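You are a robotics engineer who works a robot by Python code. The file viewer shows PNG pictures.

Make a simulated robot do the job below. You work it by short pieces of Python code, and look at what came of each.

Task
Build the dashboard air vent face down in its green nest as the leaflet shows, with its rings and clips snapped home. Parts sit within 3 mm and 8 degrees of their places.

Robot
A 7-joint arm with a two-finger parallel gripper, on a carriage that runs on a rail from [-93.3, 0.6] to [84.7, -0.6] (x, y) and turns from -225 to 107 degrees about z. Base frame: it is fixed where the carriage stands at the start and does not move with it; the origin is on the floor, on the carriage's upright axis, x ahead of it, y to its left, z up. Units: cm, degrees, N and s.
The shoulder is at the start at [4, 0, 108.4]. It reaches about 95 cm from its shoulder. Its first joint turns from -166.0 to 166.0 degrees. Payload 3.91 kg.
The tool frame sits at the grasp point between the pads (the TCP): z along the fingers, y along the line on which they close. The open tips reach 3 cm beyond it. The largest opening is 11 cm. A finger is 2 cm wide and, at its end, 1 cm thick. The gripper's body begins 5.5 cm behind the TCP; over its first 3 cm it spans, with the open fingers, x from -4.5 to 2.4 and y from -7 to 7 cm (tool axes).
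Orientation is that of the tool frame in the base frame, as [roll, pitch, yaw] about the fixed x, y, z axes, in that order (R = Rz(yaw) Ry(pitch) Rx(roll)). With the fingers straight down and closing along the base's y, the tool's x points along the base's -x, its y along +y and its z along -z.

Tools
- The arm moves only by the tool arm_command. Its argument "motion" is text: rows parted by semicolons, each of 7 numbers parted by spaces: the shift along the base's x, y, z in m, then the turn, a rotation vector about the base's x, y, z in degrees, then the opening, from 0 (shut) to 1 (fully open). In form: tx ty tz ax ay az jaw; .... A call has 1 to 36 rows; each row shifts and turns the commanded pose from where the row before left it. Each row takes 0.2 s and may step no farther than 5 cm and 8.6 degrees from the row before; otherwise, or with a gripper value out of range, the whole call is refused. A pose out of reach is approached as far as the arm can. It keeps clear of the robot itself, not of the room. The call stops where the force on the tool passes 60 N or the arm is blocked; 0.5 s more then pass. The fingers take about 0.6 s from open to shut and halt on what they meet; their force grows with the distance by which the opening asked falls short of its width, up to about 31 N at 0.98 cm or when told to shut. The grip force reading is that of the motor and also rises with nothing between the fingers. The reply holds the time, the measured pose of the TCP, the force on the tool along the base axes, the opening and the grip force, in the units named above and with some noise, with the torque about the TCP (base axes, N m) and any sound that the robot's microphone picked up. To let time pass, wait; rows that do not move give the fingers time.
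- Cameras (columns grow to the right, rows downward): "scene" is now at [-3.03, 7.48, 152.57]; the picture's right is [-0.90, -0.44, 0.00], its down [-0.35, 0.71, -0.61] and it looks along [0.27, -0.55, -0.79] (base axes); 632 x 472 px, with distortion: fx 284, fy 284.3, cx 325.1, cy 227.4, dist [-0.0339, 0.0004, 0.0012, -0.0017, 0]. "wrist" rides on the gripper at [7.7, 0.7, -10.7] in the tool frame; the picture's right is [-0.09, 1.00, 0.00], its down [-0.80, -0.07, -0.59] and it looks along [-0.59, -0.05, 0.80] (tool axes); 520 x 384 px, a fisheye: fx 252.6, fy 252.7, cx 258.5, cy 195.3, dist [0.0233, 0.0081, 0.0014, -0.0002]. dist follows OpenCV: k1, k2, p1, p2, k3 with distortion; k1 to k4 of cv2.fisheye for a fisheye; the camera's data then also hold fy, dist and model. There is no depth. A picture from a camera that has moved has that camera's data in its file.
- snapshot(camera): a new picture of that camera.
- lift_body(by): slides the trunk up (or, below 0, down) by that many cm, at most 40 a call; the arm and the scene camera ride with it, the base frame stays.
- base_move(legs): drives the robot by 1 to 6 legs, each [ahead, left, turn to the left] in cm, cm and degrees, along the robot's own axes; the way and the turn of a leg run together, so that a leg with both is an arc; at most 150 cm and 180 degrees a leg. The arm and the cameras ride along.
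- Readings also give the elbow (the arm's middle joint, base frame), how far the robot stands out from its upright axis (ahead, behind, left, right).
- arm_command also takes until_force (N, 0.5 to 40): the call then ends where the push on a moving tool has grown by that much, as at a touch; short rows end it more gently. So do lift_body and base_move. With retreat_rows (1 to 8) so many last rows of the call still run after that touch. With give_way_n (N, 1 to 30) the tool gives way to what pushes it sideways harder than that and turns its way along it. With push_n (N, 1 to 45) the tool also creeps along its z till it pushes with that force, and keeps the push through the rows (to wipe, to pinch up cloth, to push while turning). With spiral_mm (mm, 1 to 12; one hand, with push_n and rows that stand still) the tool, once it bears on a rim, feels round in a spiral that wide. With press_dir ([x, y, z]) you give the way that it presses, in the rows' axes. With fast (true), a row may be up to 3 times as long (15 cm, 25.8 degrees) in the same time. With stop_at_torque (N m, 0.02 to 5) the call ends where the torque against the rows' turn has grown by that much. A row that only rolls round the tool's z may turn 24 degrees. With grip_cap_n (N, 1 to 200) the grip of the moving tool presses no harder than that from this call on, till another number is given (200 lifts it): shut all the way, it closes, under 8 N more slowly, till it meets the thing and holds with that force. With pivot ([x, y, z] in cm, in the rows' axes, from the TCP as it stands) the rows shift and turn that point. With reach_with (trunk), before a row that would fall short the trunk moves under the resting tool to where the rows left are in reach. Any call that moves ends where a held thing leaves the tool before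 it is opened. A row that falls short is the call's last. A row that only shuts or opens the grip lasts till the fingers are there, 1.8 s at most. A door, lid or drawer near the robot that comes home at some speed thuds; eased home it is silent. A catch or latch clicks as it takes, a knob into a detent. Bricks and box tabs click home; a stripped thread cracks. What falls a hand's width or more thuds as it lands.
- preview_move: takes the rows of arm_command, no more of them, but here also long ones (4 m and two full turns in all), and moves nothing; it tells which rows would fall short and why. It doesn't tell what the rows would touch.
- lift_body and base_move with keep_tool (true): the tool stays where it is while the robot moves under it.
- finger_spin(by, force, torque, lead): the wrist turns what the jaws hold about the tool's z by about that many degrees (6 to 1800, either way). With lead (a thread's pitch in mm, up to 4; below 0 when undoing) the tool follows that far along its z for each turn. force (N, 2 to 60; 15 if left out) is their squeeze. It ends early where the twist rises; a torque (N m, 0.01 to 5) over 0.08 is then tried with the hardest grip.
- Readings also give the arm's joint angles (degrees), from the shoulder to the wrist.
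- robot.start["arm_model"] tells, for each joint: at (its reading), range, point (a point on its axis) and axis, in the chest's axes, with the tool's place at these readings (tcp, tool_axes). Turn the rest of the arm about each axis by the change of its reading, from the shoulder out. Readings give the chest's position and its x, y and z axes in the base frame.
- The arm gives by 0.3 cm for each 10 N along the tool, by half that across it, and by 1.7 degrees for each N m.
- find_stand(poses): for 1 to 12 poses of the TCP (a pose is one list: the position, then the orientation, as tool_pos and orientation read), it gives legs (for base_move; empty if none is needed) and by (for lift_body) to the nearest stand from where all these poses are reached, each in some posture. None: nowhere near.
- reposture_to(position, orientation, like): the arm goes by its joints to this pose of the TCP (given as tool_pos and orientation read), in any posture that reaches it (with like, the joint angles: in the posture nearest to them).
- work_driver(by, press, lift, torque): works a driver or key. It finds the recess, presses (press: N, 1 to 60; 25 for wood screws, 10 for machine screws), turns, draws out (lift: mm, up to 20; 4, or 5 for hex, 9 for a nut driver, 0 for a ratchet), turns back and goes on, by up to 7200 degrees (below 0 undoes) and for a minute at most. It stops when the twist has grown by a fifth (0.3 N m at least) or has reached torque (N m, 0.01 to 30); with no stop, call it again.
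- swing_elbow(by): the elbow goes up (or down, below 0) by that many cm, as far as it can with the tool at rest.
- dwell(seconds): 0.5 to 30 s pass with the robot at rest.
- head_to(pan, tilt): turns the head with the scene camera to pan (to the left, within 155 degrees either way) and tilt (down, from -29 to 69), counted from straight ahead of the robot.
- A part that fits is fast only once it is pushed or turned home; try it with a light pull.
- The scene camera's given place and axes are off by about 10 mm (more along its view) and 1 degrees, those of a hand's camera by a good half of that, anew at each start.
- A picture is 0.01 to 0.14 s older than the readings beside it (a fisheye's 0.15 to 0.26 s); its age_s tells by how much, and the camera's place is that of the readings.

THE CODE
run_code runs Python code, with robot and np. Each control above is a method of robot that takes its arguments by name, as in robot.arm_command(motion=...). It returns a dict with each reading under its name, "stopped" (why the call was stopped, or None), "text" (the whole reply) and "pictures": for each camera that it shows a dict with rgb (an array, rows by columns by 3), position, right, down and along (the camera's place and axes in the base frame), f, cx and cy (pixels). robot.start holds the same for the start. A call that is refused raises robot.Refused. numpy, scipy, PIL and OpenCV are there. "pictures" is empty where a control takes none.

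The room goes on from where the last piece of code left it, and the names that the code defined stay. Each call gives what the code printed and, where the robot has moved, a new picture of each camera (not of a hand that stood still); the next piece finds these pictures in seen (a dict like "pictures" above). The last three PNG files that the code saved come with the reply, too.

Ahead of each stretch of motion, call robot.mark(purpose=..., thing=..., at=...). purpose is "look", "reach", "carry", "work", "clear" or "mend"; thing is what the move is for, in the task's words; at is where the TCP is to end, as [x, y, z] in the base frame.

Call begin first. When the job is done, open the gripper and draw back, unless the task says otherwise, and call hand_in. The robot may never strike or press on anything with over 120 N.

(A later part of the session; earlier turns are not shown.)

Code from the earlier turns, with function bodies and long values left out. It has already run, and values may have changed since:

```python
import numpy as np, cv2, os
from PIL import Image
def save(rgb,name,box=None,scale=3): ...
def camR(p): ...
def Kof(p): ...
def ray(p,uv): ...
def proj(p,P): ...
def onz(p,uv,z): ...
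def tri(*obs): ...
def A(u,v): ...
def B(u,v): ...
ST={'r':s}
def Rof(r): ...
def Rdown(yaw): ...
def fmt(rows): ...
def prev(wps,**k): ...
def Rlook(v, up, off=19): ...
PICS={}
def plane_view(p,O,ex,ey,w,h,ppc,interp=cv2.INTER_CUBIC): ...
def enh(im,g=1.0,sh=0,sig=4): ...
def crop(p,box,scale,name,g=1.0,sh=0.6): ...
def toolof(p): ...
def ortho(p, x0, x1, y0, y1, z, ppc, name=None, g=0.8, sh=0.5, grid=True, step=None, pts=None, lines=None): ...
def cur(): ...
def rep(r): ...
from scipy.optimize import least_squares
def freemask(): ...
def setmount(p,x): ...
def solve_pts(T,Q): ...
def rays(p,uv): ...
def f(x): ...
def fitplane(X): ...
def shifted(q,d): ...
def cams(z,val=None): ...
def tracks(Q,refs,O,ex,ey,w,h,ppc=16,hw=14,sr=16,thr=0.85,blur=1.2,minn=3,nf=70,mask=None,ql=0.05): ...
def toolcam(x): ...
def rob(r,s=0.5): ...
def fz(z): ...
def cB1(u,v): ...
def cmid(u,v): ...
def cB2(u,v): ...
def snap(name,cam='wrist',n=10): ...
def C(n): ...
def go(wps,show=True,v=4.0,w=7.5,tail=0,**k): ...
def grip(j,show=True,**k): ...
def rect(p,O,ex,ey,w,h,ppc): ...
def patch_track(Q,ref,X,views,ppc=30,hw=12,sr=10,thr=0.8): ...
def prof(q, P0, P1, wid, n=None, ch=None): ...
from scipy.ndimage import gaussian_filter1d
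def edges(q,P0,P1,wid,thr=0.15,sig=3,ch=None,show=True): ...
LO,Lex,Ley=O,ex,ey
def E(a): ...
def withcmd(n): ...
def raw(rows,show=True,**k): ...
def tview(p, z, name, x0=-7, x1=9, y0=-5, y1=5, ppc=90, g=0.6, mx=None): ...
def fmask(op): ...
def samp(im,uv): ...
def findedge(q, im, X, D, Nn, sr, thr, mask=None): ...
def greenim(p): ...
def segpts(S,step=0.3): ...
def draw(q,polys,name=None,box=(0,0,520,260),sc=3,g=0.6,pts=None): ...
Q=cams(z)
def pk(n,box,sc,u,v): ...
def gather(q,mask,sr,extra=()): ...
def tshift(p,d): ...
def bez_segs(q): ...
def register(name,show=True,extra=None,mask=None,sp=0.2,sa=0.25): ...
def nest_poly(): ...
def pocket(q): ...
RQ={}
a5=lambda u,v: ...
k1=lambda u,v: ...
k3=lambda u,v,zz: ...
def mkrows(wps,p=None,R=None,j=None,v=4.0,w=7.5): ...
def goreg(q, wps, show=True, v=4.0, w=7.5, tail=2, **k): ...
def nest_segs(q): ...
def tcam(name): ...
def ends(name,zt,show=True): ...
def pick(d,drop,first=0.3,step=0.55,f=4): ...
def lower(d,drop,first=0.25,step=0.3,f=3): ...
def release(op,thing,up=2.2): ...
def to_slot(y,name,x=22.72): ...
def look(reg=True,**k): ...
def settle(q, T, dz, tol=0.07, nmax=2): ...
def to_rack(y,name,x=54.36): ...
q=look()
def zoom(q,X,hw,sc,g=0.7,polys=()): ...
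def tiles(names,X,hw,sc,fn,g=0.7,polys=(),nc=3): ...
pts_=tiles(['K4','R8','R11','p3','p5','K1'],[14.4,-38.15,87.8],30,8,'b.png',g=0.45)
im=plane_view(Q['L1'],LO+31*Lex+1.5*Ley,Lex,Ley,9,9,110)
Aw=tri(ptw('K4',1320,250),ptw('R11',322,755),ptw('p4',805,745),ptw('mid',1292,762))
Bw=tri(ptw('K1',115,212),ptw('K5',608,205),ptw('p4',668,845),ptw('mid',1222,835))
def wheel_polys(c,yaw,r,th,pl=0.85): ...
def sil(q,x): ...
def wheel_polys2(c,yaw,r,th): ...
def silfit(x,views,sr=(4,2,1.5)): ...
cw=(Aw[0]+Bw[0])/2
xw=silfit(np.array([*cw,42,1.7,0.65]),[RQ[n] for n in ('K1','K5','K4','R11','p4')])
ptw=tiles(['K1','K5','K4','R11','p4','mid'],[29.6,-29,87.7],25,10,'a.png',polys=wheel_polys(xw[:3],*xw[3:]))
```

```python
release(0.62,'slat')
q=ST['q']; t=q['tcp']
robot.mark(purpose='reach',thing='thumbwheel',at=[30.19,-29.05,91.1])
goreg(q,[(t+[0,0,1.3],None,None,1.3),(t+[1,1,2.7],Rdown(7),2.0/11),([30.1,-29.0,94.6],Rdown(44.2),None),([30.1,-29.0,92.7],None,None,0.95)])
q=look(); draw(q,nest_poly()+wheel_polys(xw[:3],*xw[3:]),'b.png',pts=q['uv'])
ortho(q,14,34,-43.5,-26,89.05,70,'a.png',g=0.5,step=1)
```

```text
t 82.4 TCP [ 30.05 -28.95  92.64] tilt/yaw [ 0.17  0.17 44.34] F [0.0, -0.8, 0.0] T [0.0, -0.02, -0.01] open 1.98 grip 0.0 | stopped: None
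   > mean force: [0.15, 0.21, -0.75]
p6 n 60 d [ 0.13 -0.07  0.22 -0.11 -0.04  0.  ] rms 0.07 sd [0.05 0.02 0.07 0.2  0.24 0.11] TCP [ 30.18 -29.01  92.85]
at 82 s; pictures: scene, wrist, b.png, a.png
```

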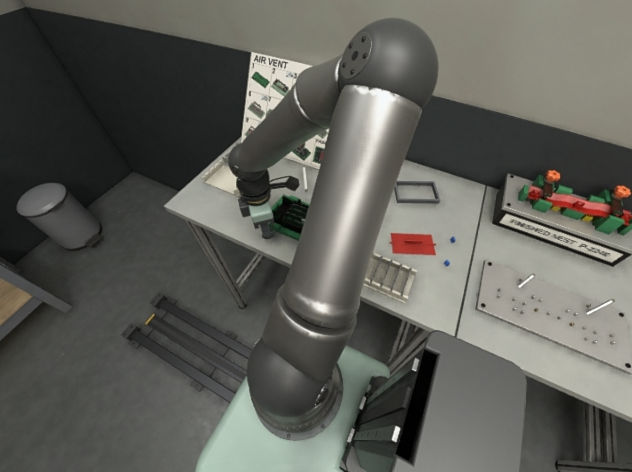

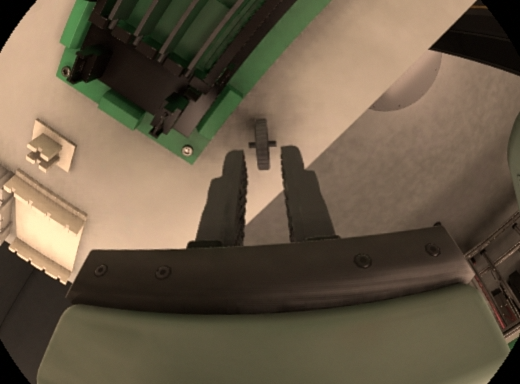

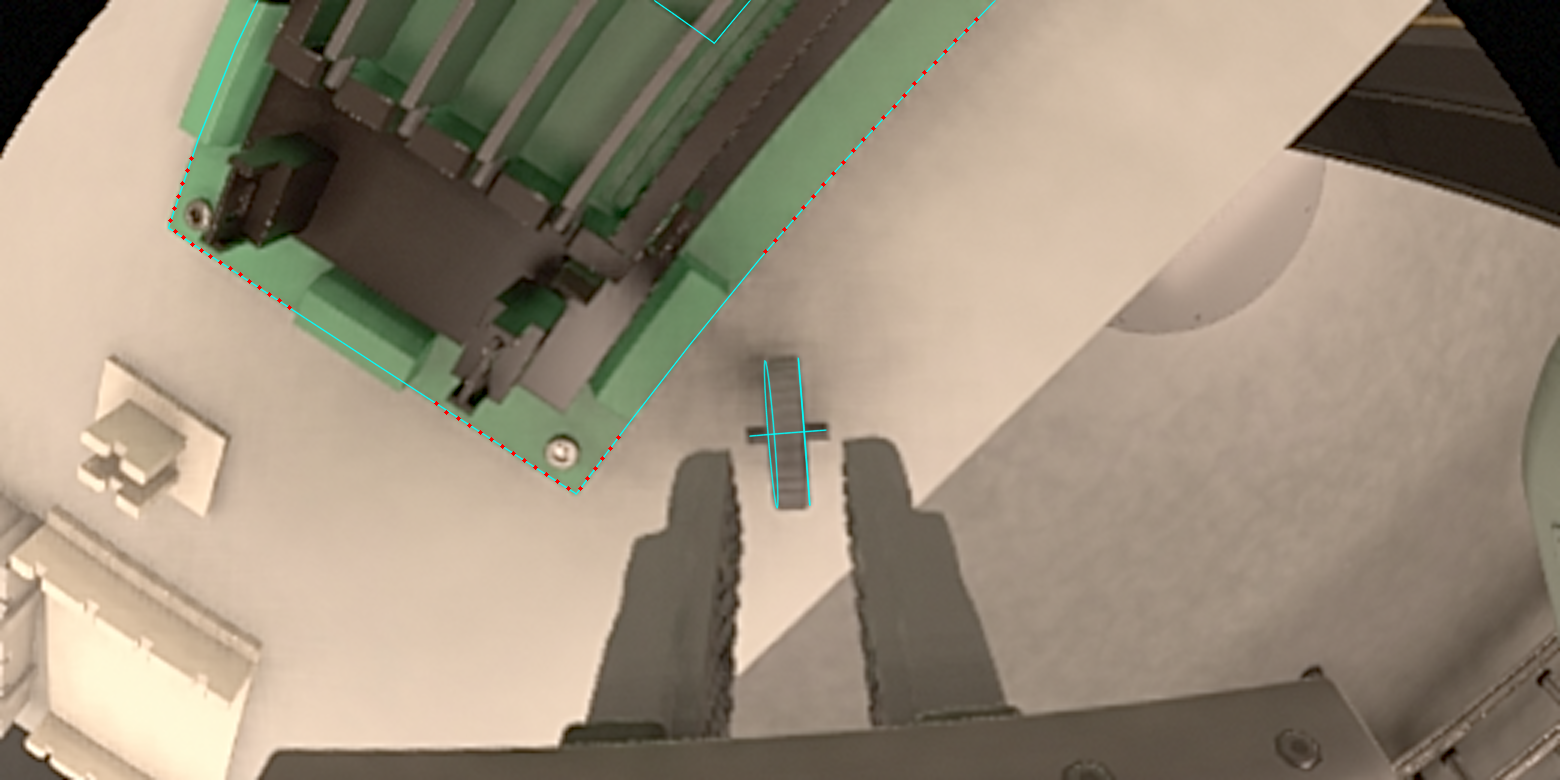

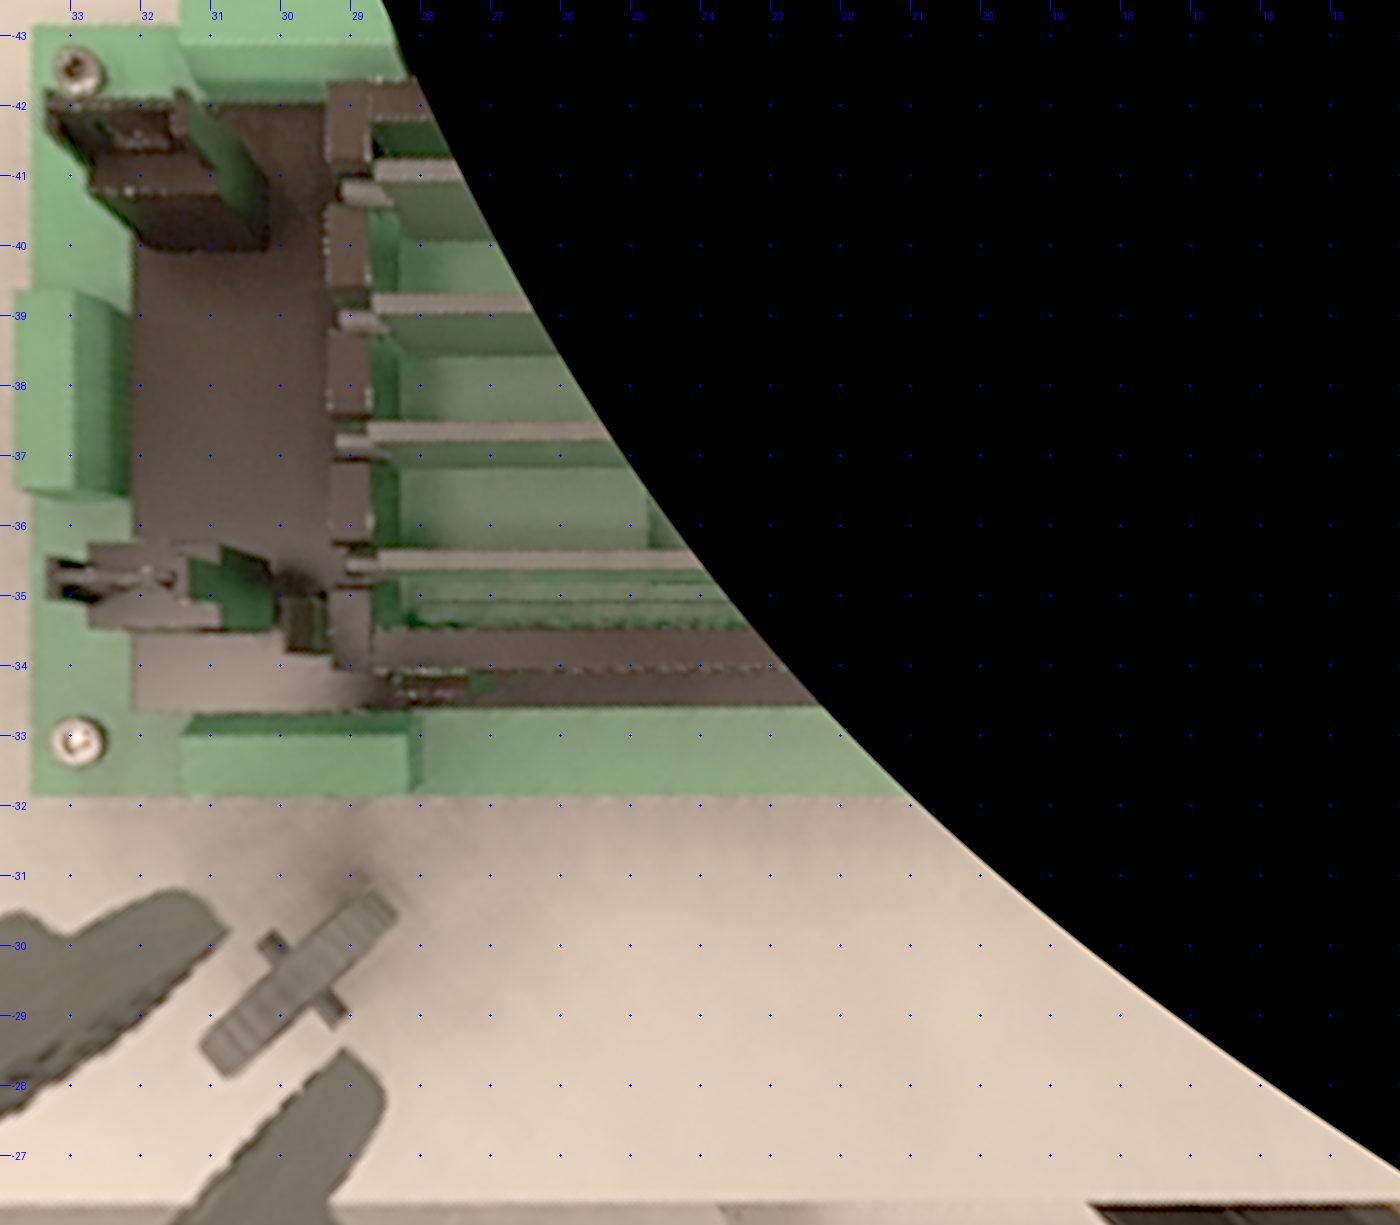

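```python
r=pick([0.0,-0.03],1.68)
if r and 0.45<r['opening']<0.9:
    q=look(); WG=q
    wc=q['R'].inv().apply(xw[:3]-q['tcp']); print('wheel centre in tool',wc)
    robot.mark(purpose='carry',thing='thumbwheel',at=[14.17,-38.13,92.4])
    t=q['tcp']
    goreg(q,[(t+[0,0,2],None,None,2),(t+[-1,0,5.5],Rdown(50),None),([14.1,-38.05,96.6],Rdown(90),None),([14.1,-38.05,94.0],None,None,0.9)])
    q=look(extra=None); draw(q,nest_poly(),'b.png',pts=q['uv'])
    ortho(q,7,21,-45,-31,89.15,90,'a.png',g=0.5,step=1)
    tview(PICS[q['name']],wc[2],'c.png',x0=-5,x1=6,y0=-4,y1=4,ppc=120,g=0.5)
```

```text
t 83.7 TCP [ 30.1  -28.99  91.  ] tilt/yaw [ 0.2   0.18 44.27] F [-0.5, 0.6, 0.3] T [0.0, 0.02, -0.01] open 1.98 grip 0.1 | stopped: None
t 84.3 TCP [ 30.11 -28.99  91.01] tilt/yaw [ 0.19  0.18 44.27] F [-0.2, 0.2, -0.3] T [0.01, 0.03, -0.02] open 0.69 grip 30.9 | stopped: None
   > mean force: [-0.19, -0.07, 0.07]
p7 n 59 d [ 0.12 -0.04  0.11 -0.14 -0.01  0.03] rms 0.07 sd [0.04 0.02 0.06 0.19 0.24 0.1 ] TCP [ 30.23 -29.04  91.12]
wheel centre in tool [0.03 0.02 3.58]
t 87.0 TCP [ 13.94 -37.9   93.67] tilt/yaw [-0.1  -0.37 90.06] F [0.1, -1.1, -1.4] T [0.01, -0.01, 0.02] open 0.68 grip 30.8 | stopped: None
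   > mean force: [-0.19, -0.38, -0.42]
p8 n 135 d [ 0.37 -0.41  0.1   0.11 -0.09 -0.16] rms 0.13 sd [0.04 0.02 0.04 0.17 0.16 0.07] TCP [ 14.31 -38.31  93.77]
at 87 s; pictures: scene, wrist, b.png, a.png, c.png
```

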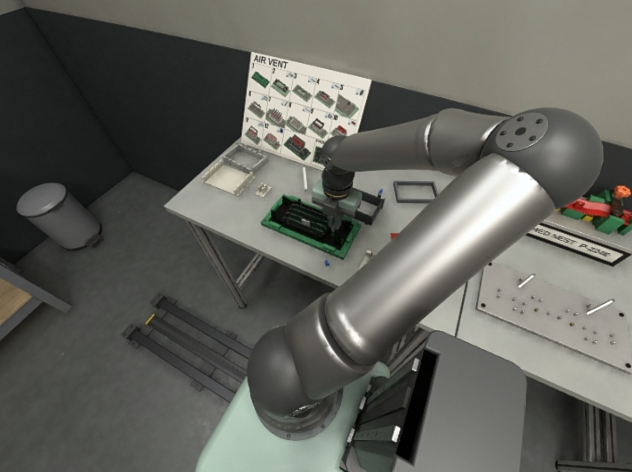

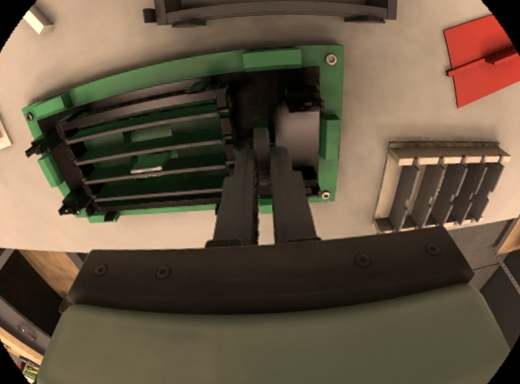

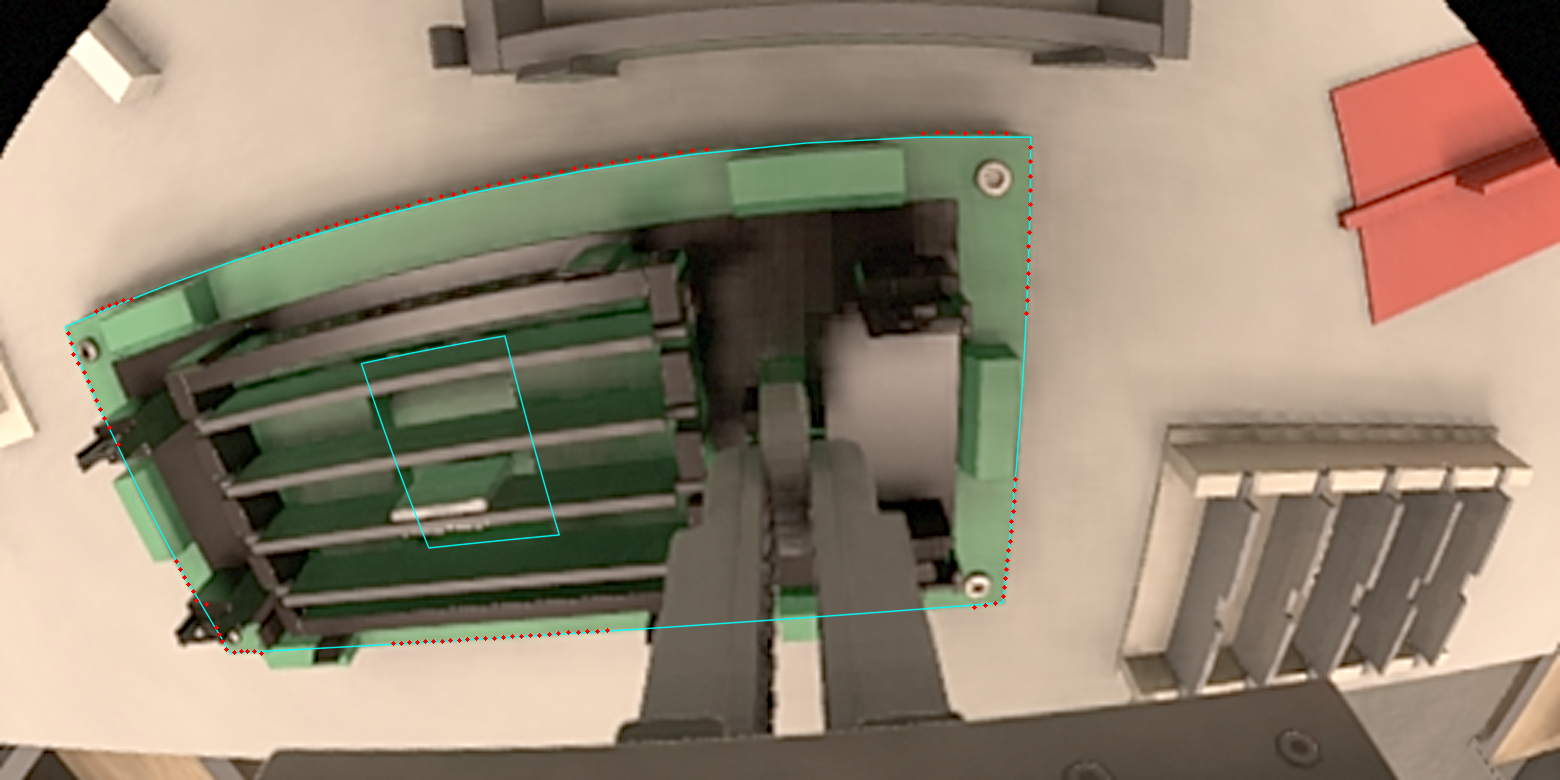

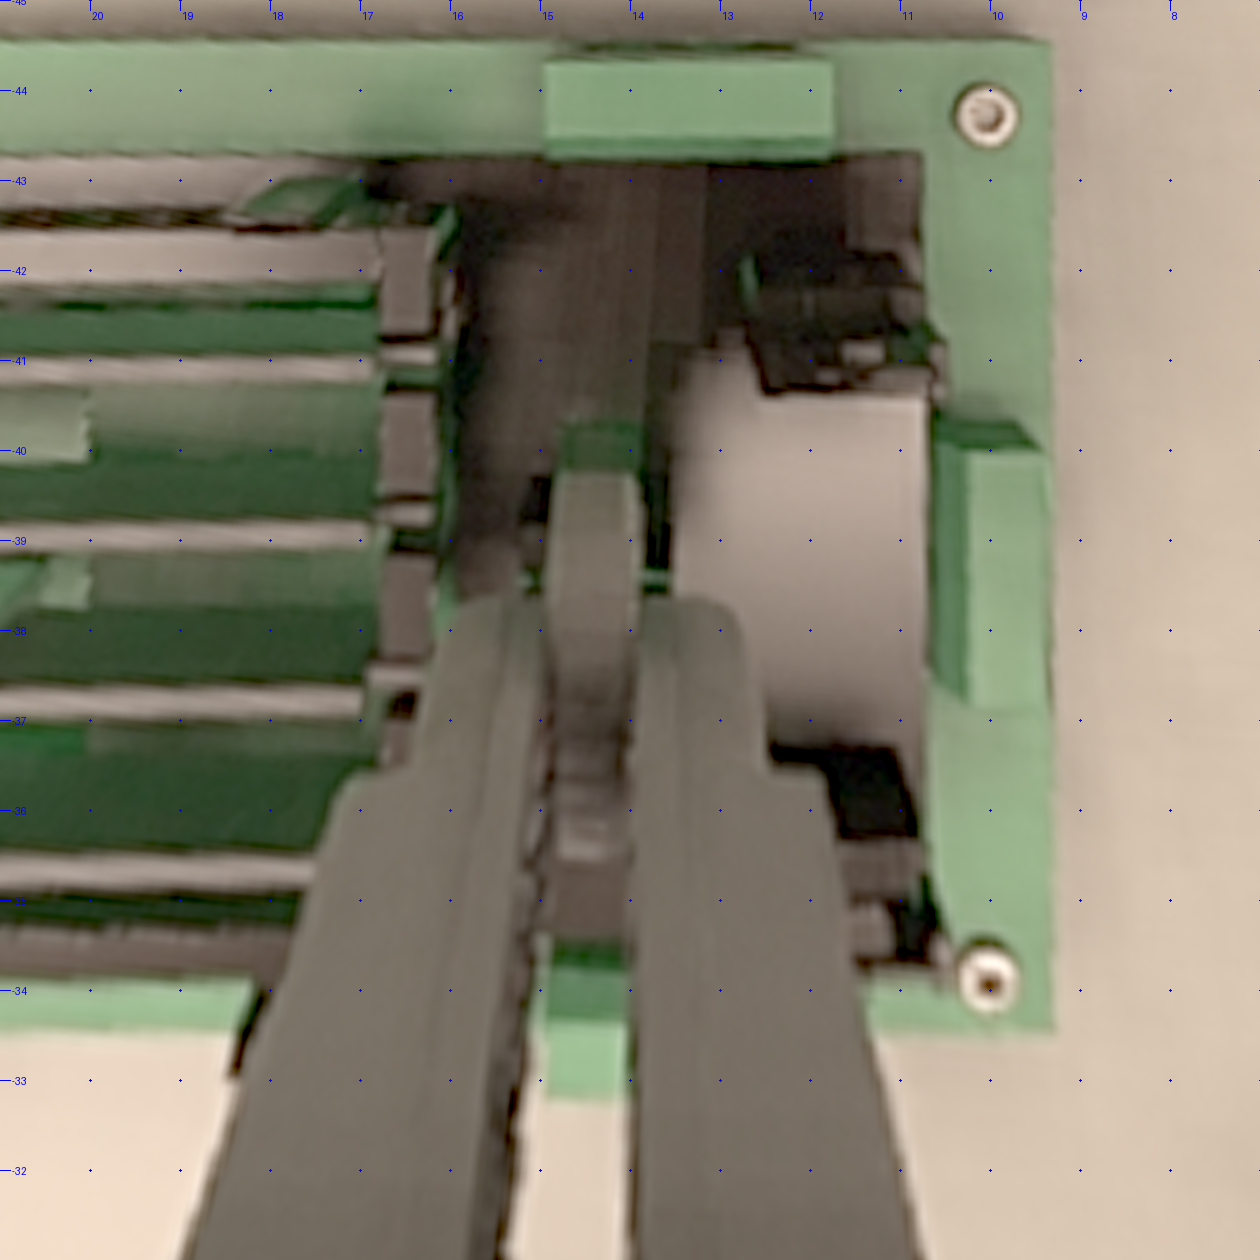

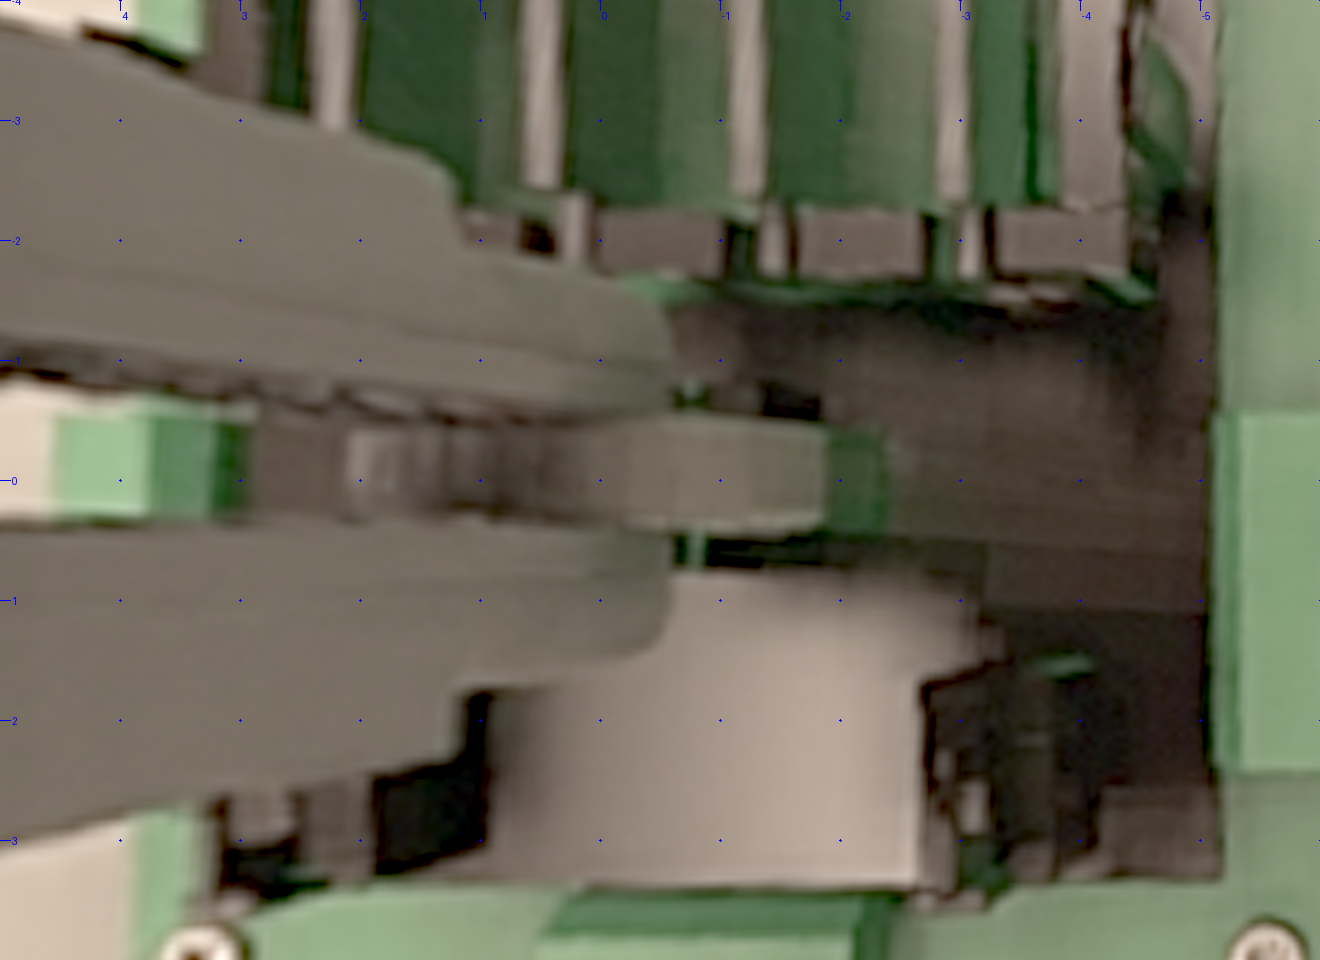

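```python
r=lower([0.02,0.1],1.7)
q=look(extra=None); ortho(q,7,21,-45,-31,89.15,90,'a.png',g=0.5,step=1)
```

```text
t 89.2 TCP [ 13.98 -37.83  92.31] tilt/yaw [-0.02 -0.38 89.96] F [-0.1, 1.5, -0.3] T [0.01, -0.01, 0.01] open 0.68 grip 30.9 | stopped: None
   > mean force: [0.57, 0.41, 0.03]
   > a touch in row 7; it went on from row 8
p9 n 131 d [ 0.34 -0.38 -0.02  0.03 -0.16 -0.09] rms 0.12 sd [0.03 0.02 0.04 0.16 0.16 0.07] TCP [ 14.32 -38.21  92.29]
at 89 s; pictures: scene, wrist, a.png
```

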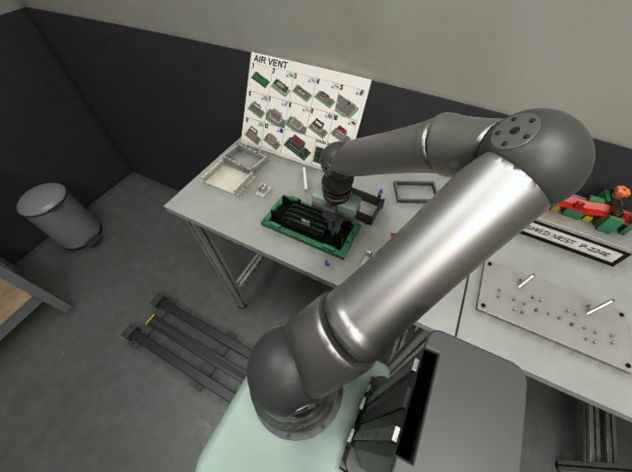

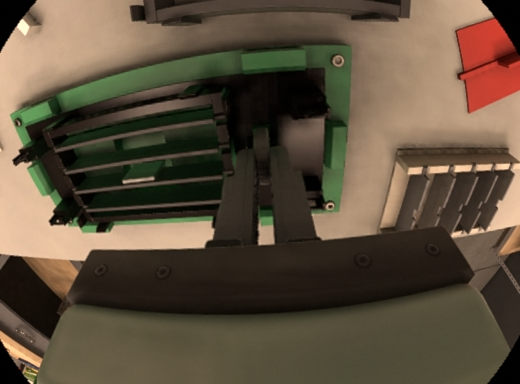

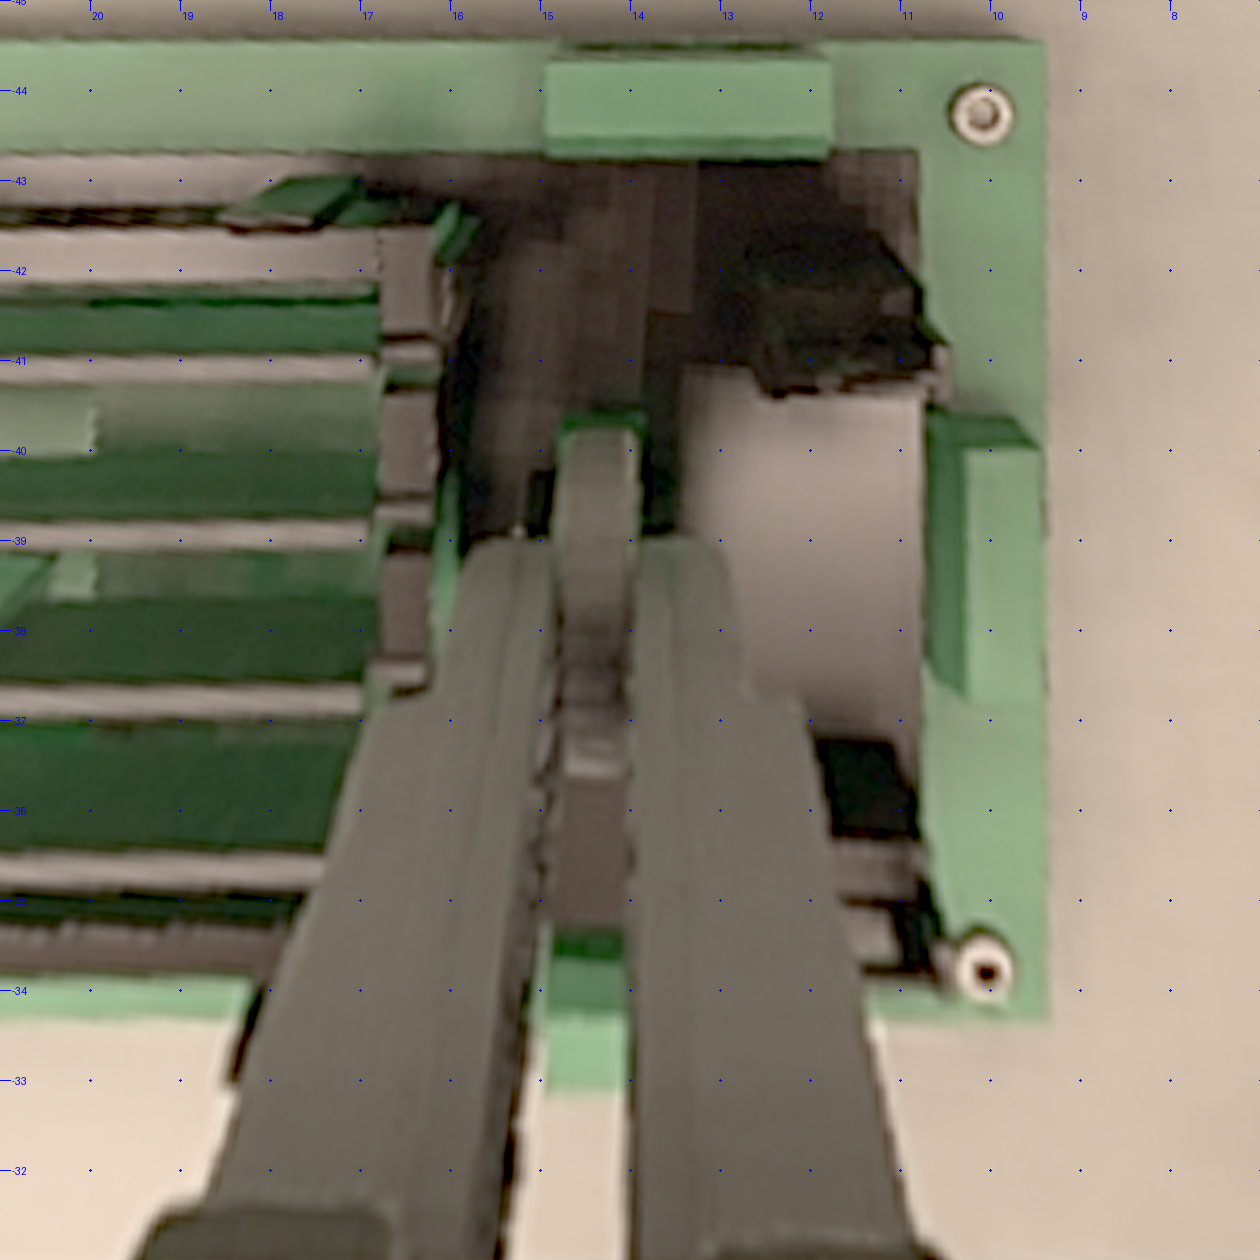

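```python
for n in ('R1','R6','R9','R10','B3'): Q[n]=C(n)
ptg=tiles(['R9','R1','B1','B3'],[55,-52.5,88],75,5,'a.png',g=0.8,nc=2)
def leaf(names,u0,v0,w,h,ppc,fn,g=1.0,sh=1.0):
    im=np.mean([plane_view(Q[n],LO+u0*Lex+v0*Ley,Lex,Ley,w,h,ppc) for n in names],0); Image.fromarray(enh(im,g,sh,ppc/11)).save(fn)
leaf(['L3'],-0.5,10,17,9,90,'b.png',1.2)
leaf(['L2'],8,10,24,9,65,'c.png',1.2)
```

```text
at 89 s; pictures: a.png, b.png, c.png
```

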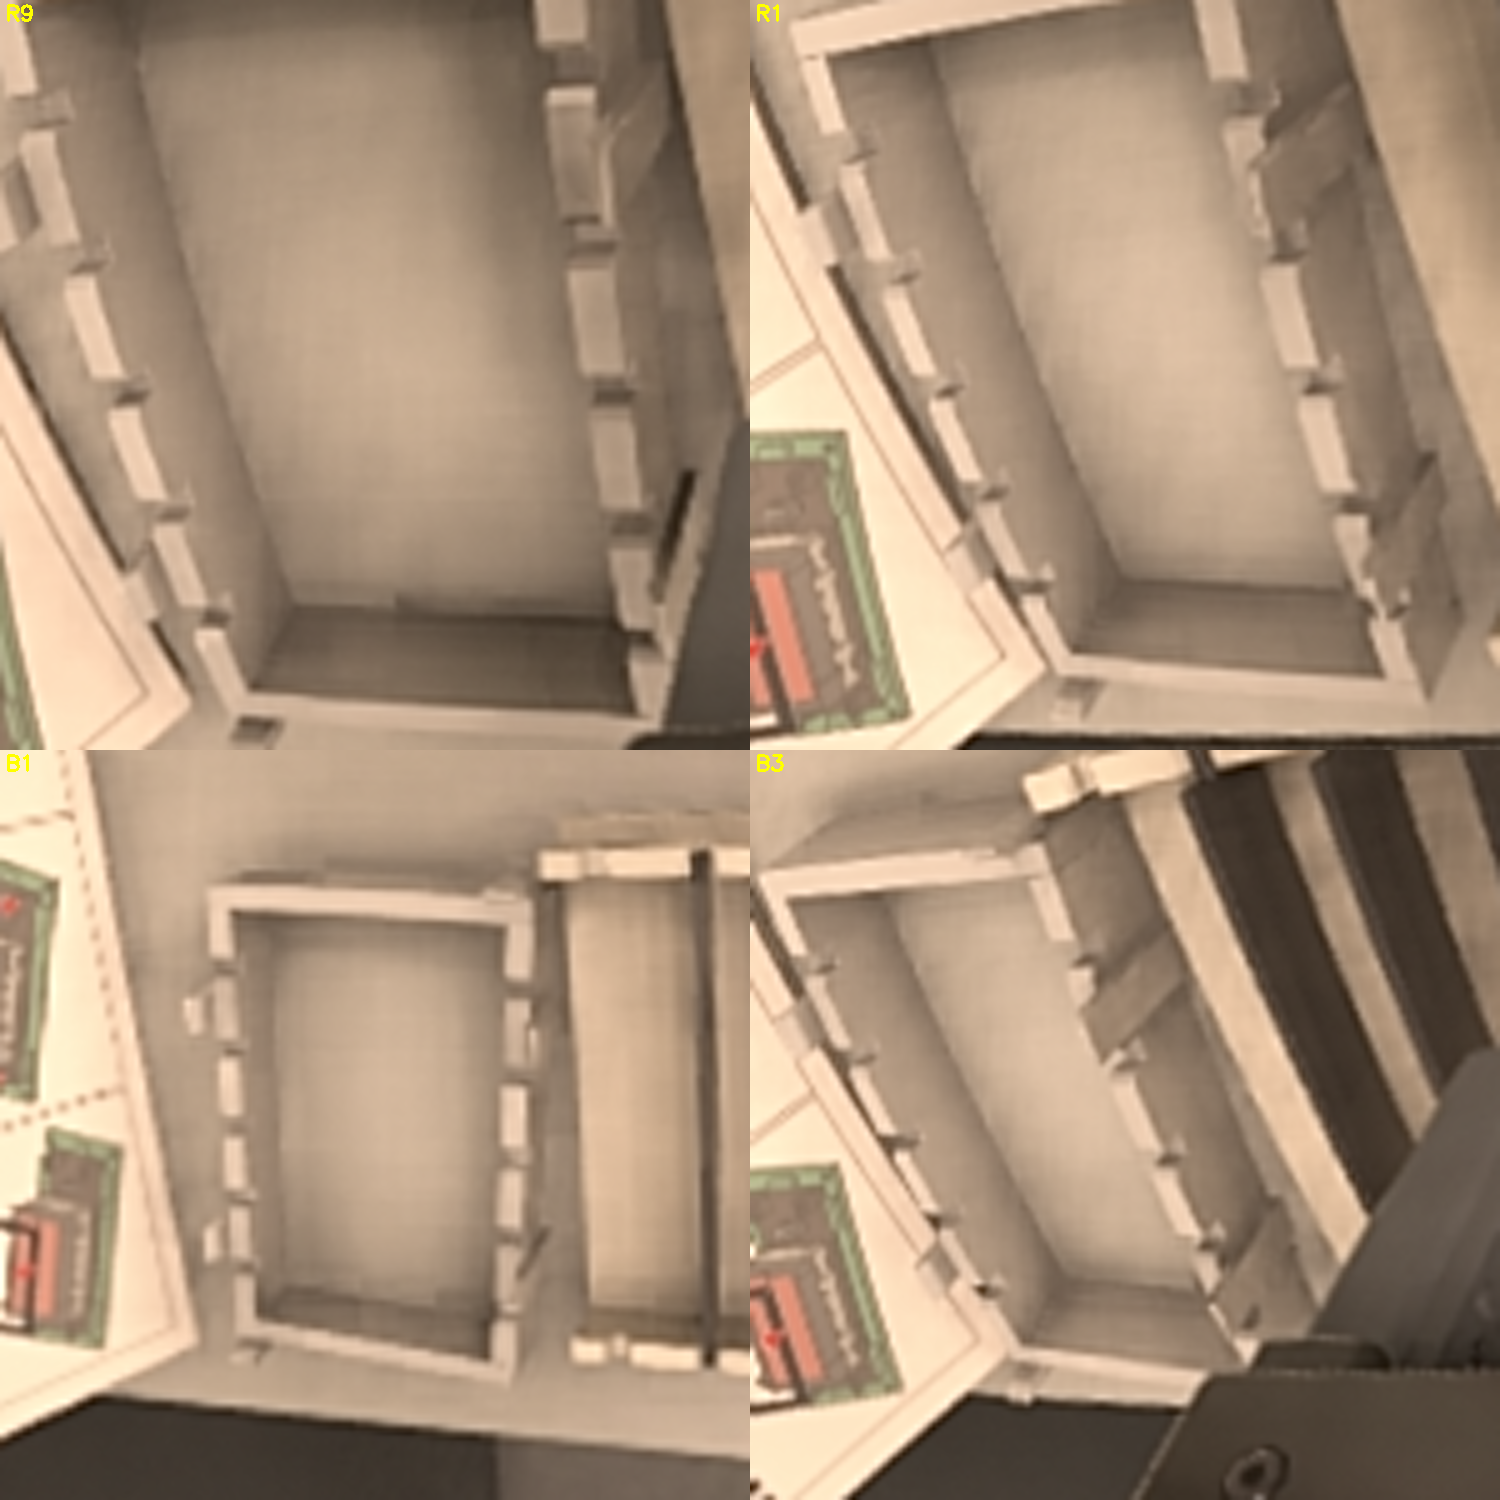

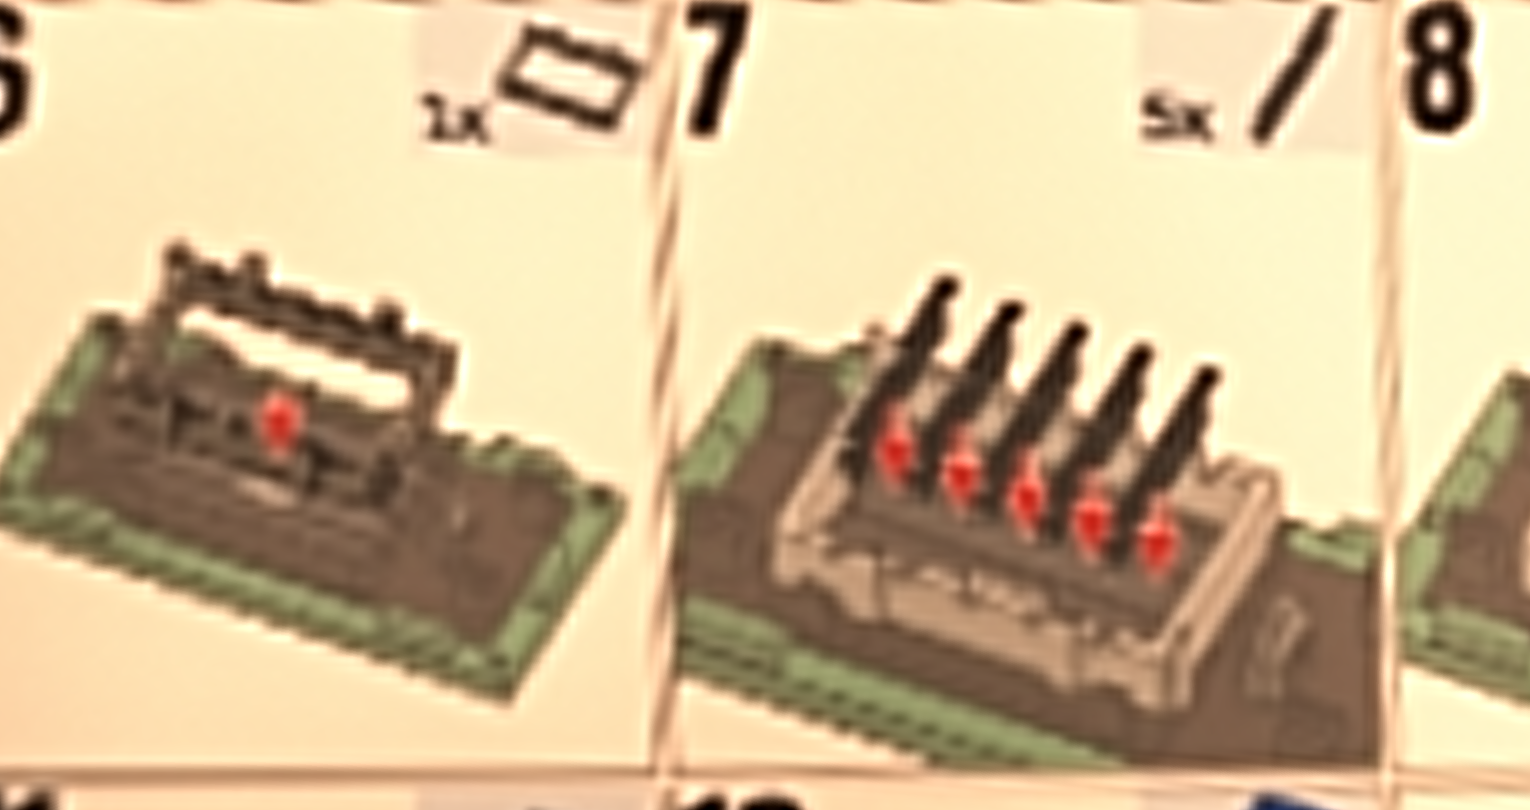

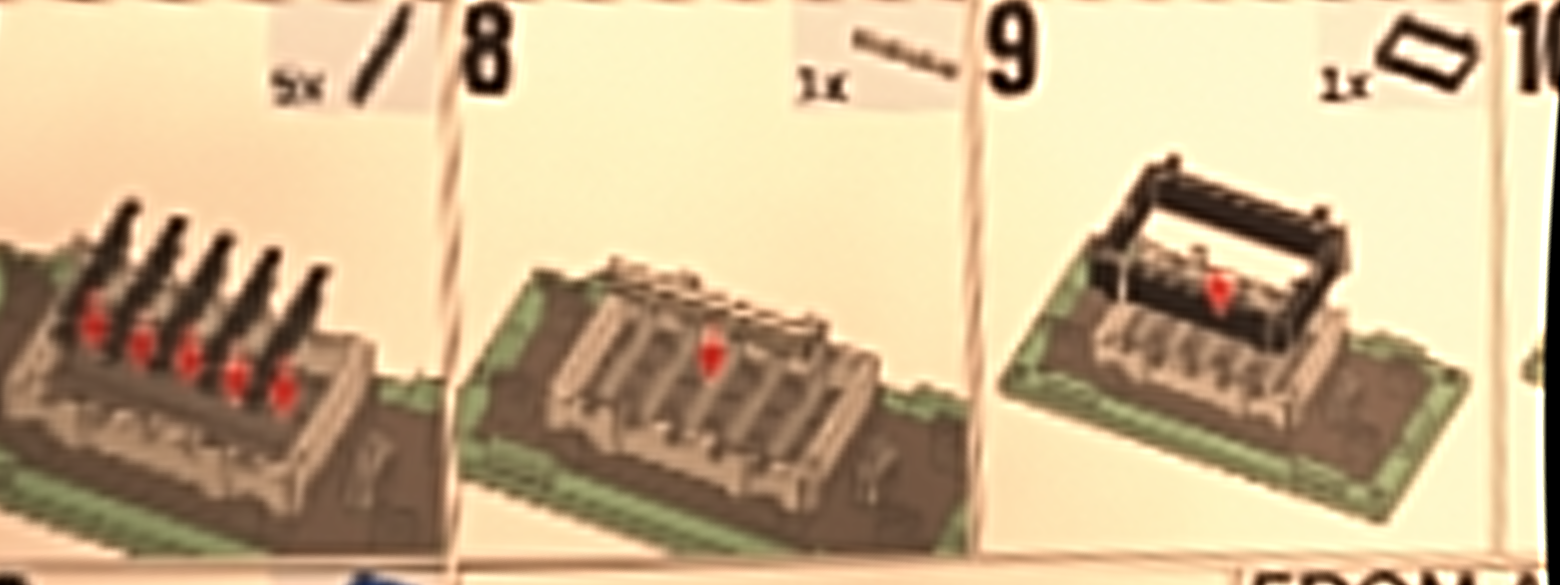

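```python
def Rz2(a): a=np.radians(a); return np.array([[np.cos(a),-np.sin(a),0],[np.sin(a),np.cos(a),0],[0,0,1]])
def rectpoly(c,yaw,hx,hy): return (np.array([[hx,hy,0],[-hx,hy,0],[-hx,-hy,0],[hx,-hy,0],[hx,hy,0]])@Rz2(yaw).T+np.array(c))
print('top far +x outer',tri(ptg('R9',228,715),ptg('R1',1058,675),ptg('B1',240,1335),ptg('B3',1012,1358)))
print('top near +x outer',tri(ptg('R1',1426,700),ptg('B1',512,1382)))
print('top far -x outer',tri(ptg('R1',790,22),ptg('B1',208,886),ptg('B3',752,872)))
print('bottom far +x inner',tri(ptg('R9',293,604),ptg('R1',1120,578),ptg('B1',280,1283),ptg('B3',1062,1270)))
print('top far +x inner',tri(ptg('R9',247,692),ptg('R1',1070,652),ptg('B1',255,1320),ptg('B3',1022,1343)))
ortho(Q['R9'],46,64,-60,-45,88.5,80,'a.png',g=0.8,step=1)
```

```text
top far +x outer (array([ 61.2 , -57.72,  88.3 ]), [array([2.3, 1. ]), array([1. , 0.9]), array([-1.2, -1. ]), array([-0.8, -0.7])])
top near +x outer (array([ 62.13, -49.47,  88.16]), [array([1.1, 1. ]), array([-0.6, -0.8])])
top far -x outer (array([ 48.19, -56.  ,  88.48]), [array([0.4, 2.7]), array([ 0.3, -1. ]), array([-0.4, -0.8])])
bottom far +x inner (array([ 60.85, -57.44,  85.67]), [array([0.8, 0.7]), array([0.7, 0.2]), array([-0.6, -0.5]), array([-0.4, -0.2])])
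top far +x inner (array([ 60.81, -57.22,  88.1 ]), [array([2. , 0.8]), array([1.2, 1.2]), array([-1. , -0.7]), array([-1.1, -1. ])])
at 89 s; pictures: a.png
```

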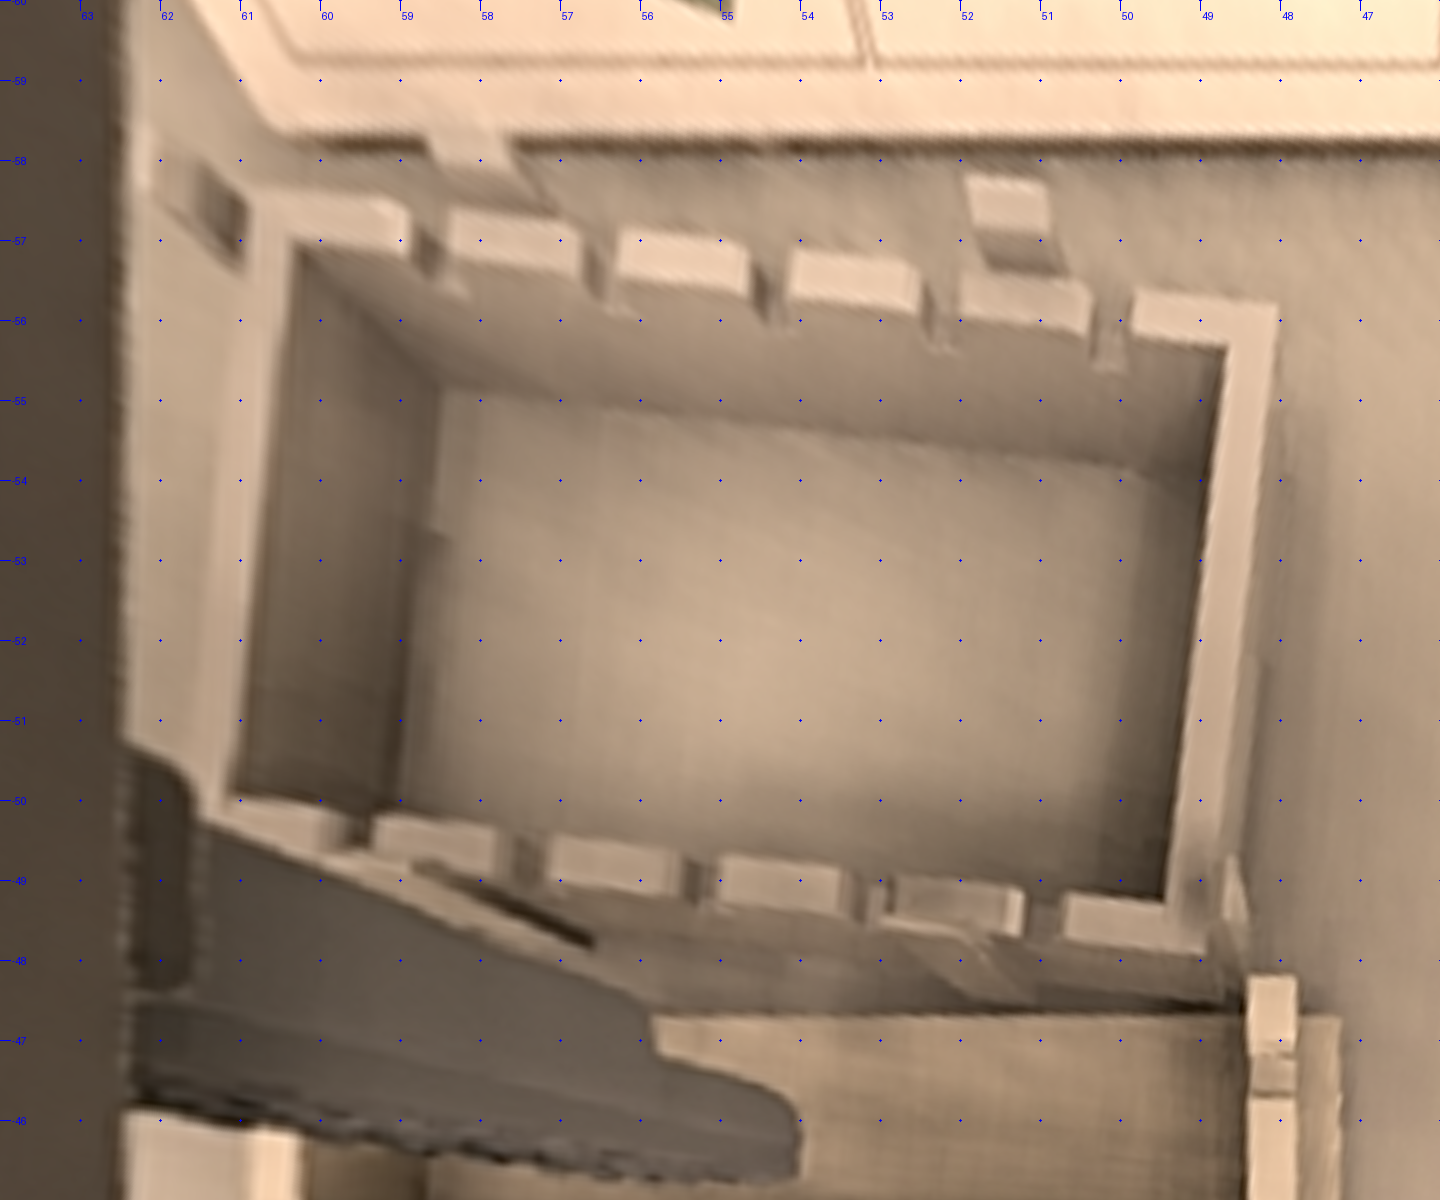

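```python
release(1.3,'thumbwheel')
t,R=cur(); go([(t+[0,0,3.2],None,None,1.6)],tail=2)
q=look(extra=None); WV=q; ortho(q,-10,21,-48,-24,88.8,46,'b.png',g=0.55,step=1)
robot.mark(purpose='reach',thing='grey ring',at=[55.0,-53.2,89.9])
go([([20,-40,97],Rdown(77),3/11),([53.5,-52.7,96.5],Rdown(-6.5),9.7/11),([55.0,-53.2,94.5],None,None),([55.0,-53.2,92.0],None,None,1.3)],tail=2)
q=look(reg=False); zz=q['tcp'][2]-88.17
qt=tview(PICS[q['name']],zz,'a.png',x0=-8,x1=8,y0=-6,y1=6)
edges(qt,[-8,0,-zz],[8,0,-zz],[0,2,0]); 
for x in (-5.2,-1,1): edges(qt,[x,-5,-zz],[x,5,-zz],[0.3,0,0])
```

```text
t 90.8 TCP [ 13.89 -37.87  95.52] tilt/yaw [-0.04 -0.4  90.07] F [0.7, 0.4, -0.4] T [-0.01, 0.0, -0.01] open 1.28 grip 0.0 | stopped: None
   > mean force: [-0.13, -0.4, 0.21]
p10 n 130 d [ 0.46 -0.34  0.03 -0.02 -0.08 -0.17] rms 0.15 sd [0.05 0.03 0.05 0.18 0.18 0.07] TCP [ 14.35 -38.21  95.56]
t 94.8 TCP [ 54.99 -53.23  91.68] tilt/yaw [ 0.22 -0.04 -6.74] F [-0.7, -0.3, -1.5] T [0.02, -0.02, 0.01] open 9.67 grip 0.1 | stopped: None
   > mean force: [0.18, 0.18, 0.13]
[(-6.67, 6.5), (-6.06, -9.7), (5.98, 4.4), (7.75, -3.8)]
[(-4.01, 5.4), (-3.42, -6.7), (3.27, 2.1), (3.79, 10.0)]
[(-4.01, 3.0), (-3.4, -1.8), (3.82, 4.2), (4.41, -5.3), (4.83, 8.2)]
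[(-4.42, -0.7), (-3.99, 3.6), (-3.38, -1.8), (-2.83, 0.6), (2.36, -0.7), (2.68, -0.8), (2.88, -1.1), (3.3, 1.3), (3.83, 3.7), (4.41, -1.0), (4.8, -2.0)]
at 95 s; pictures: scene, wrist, b.png, a.png
```

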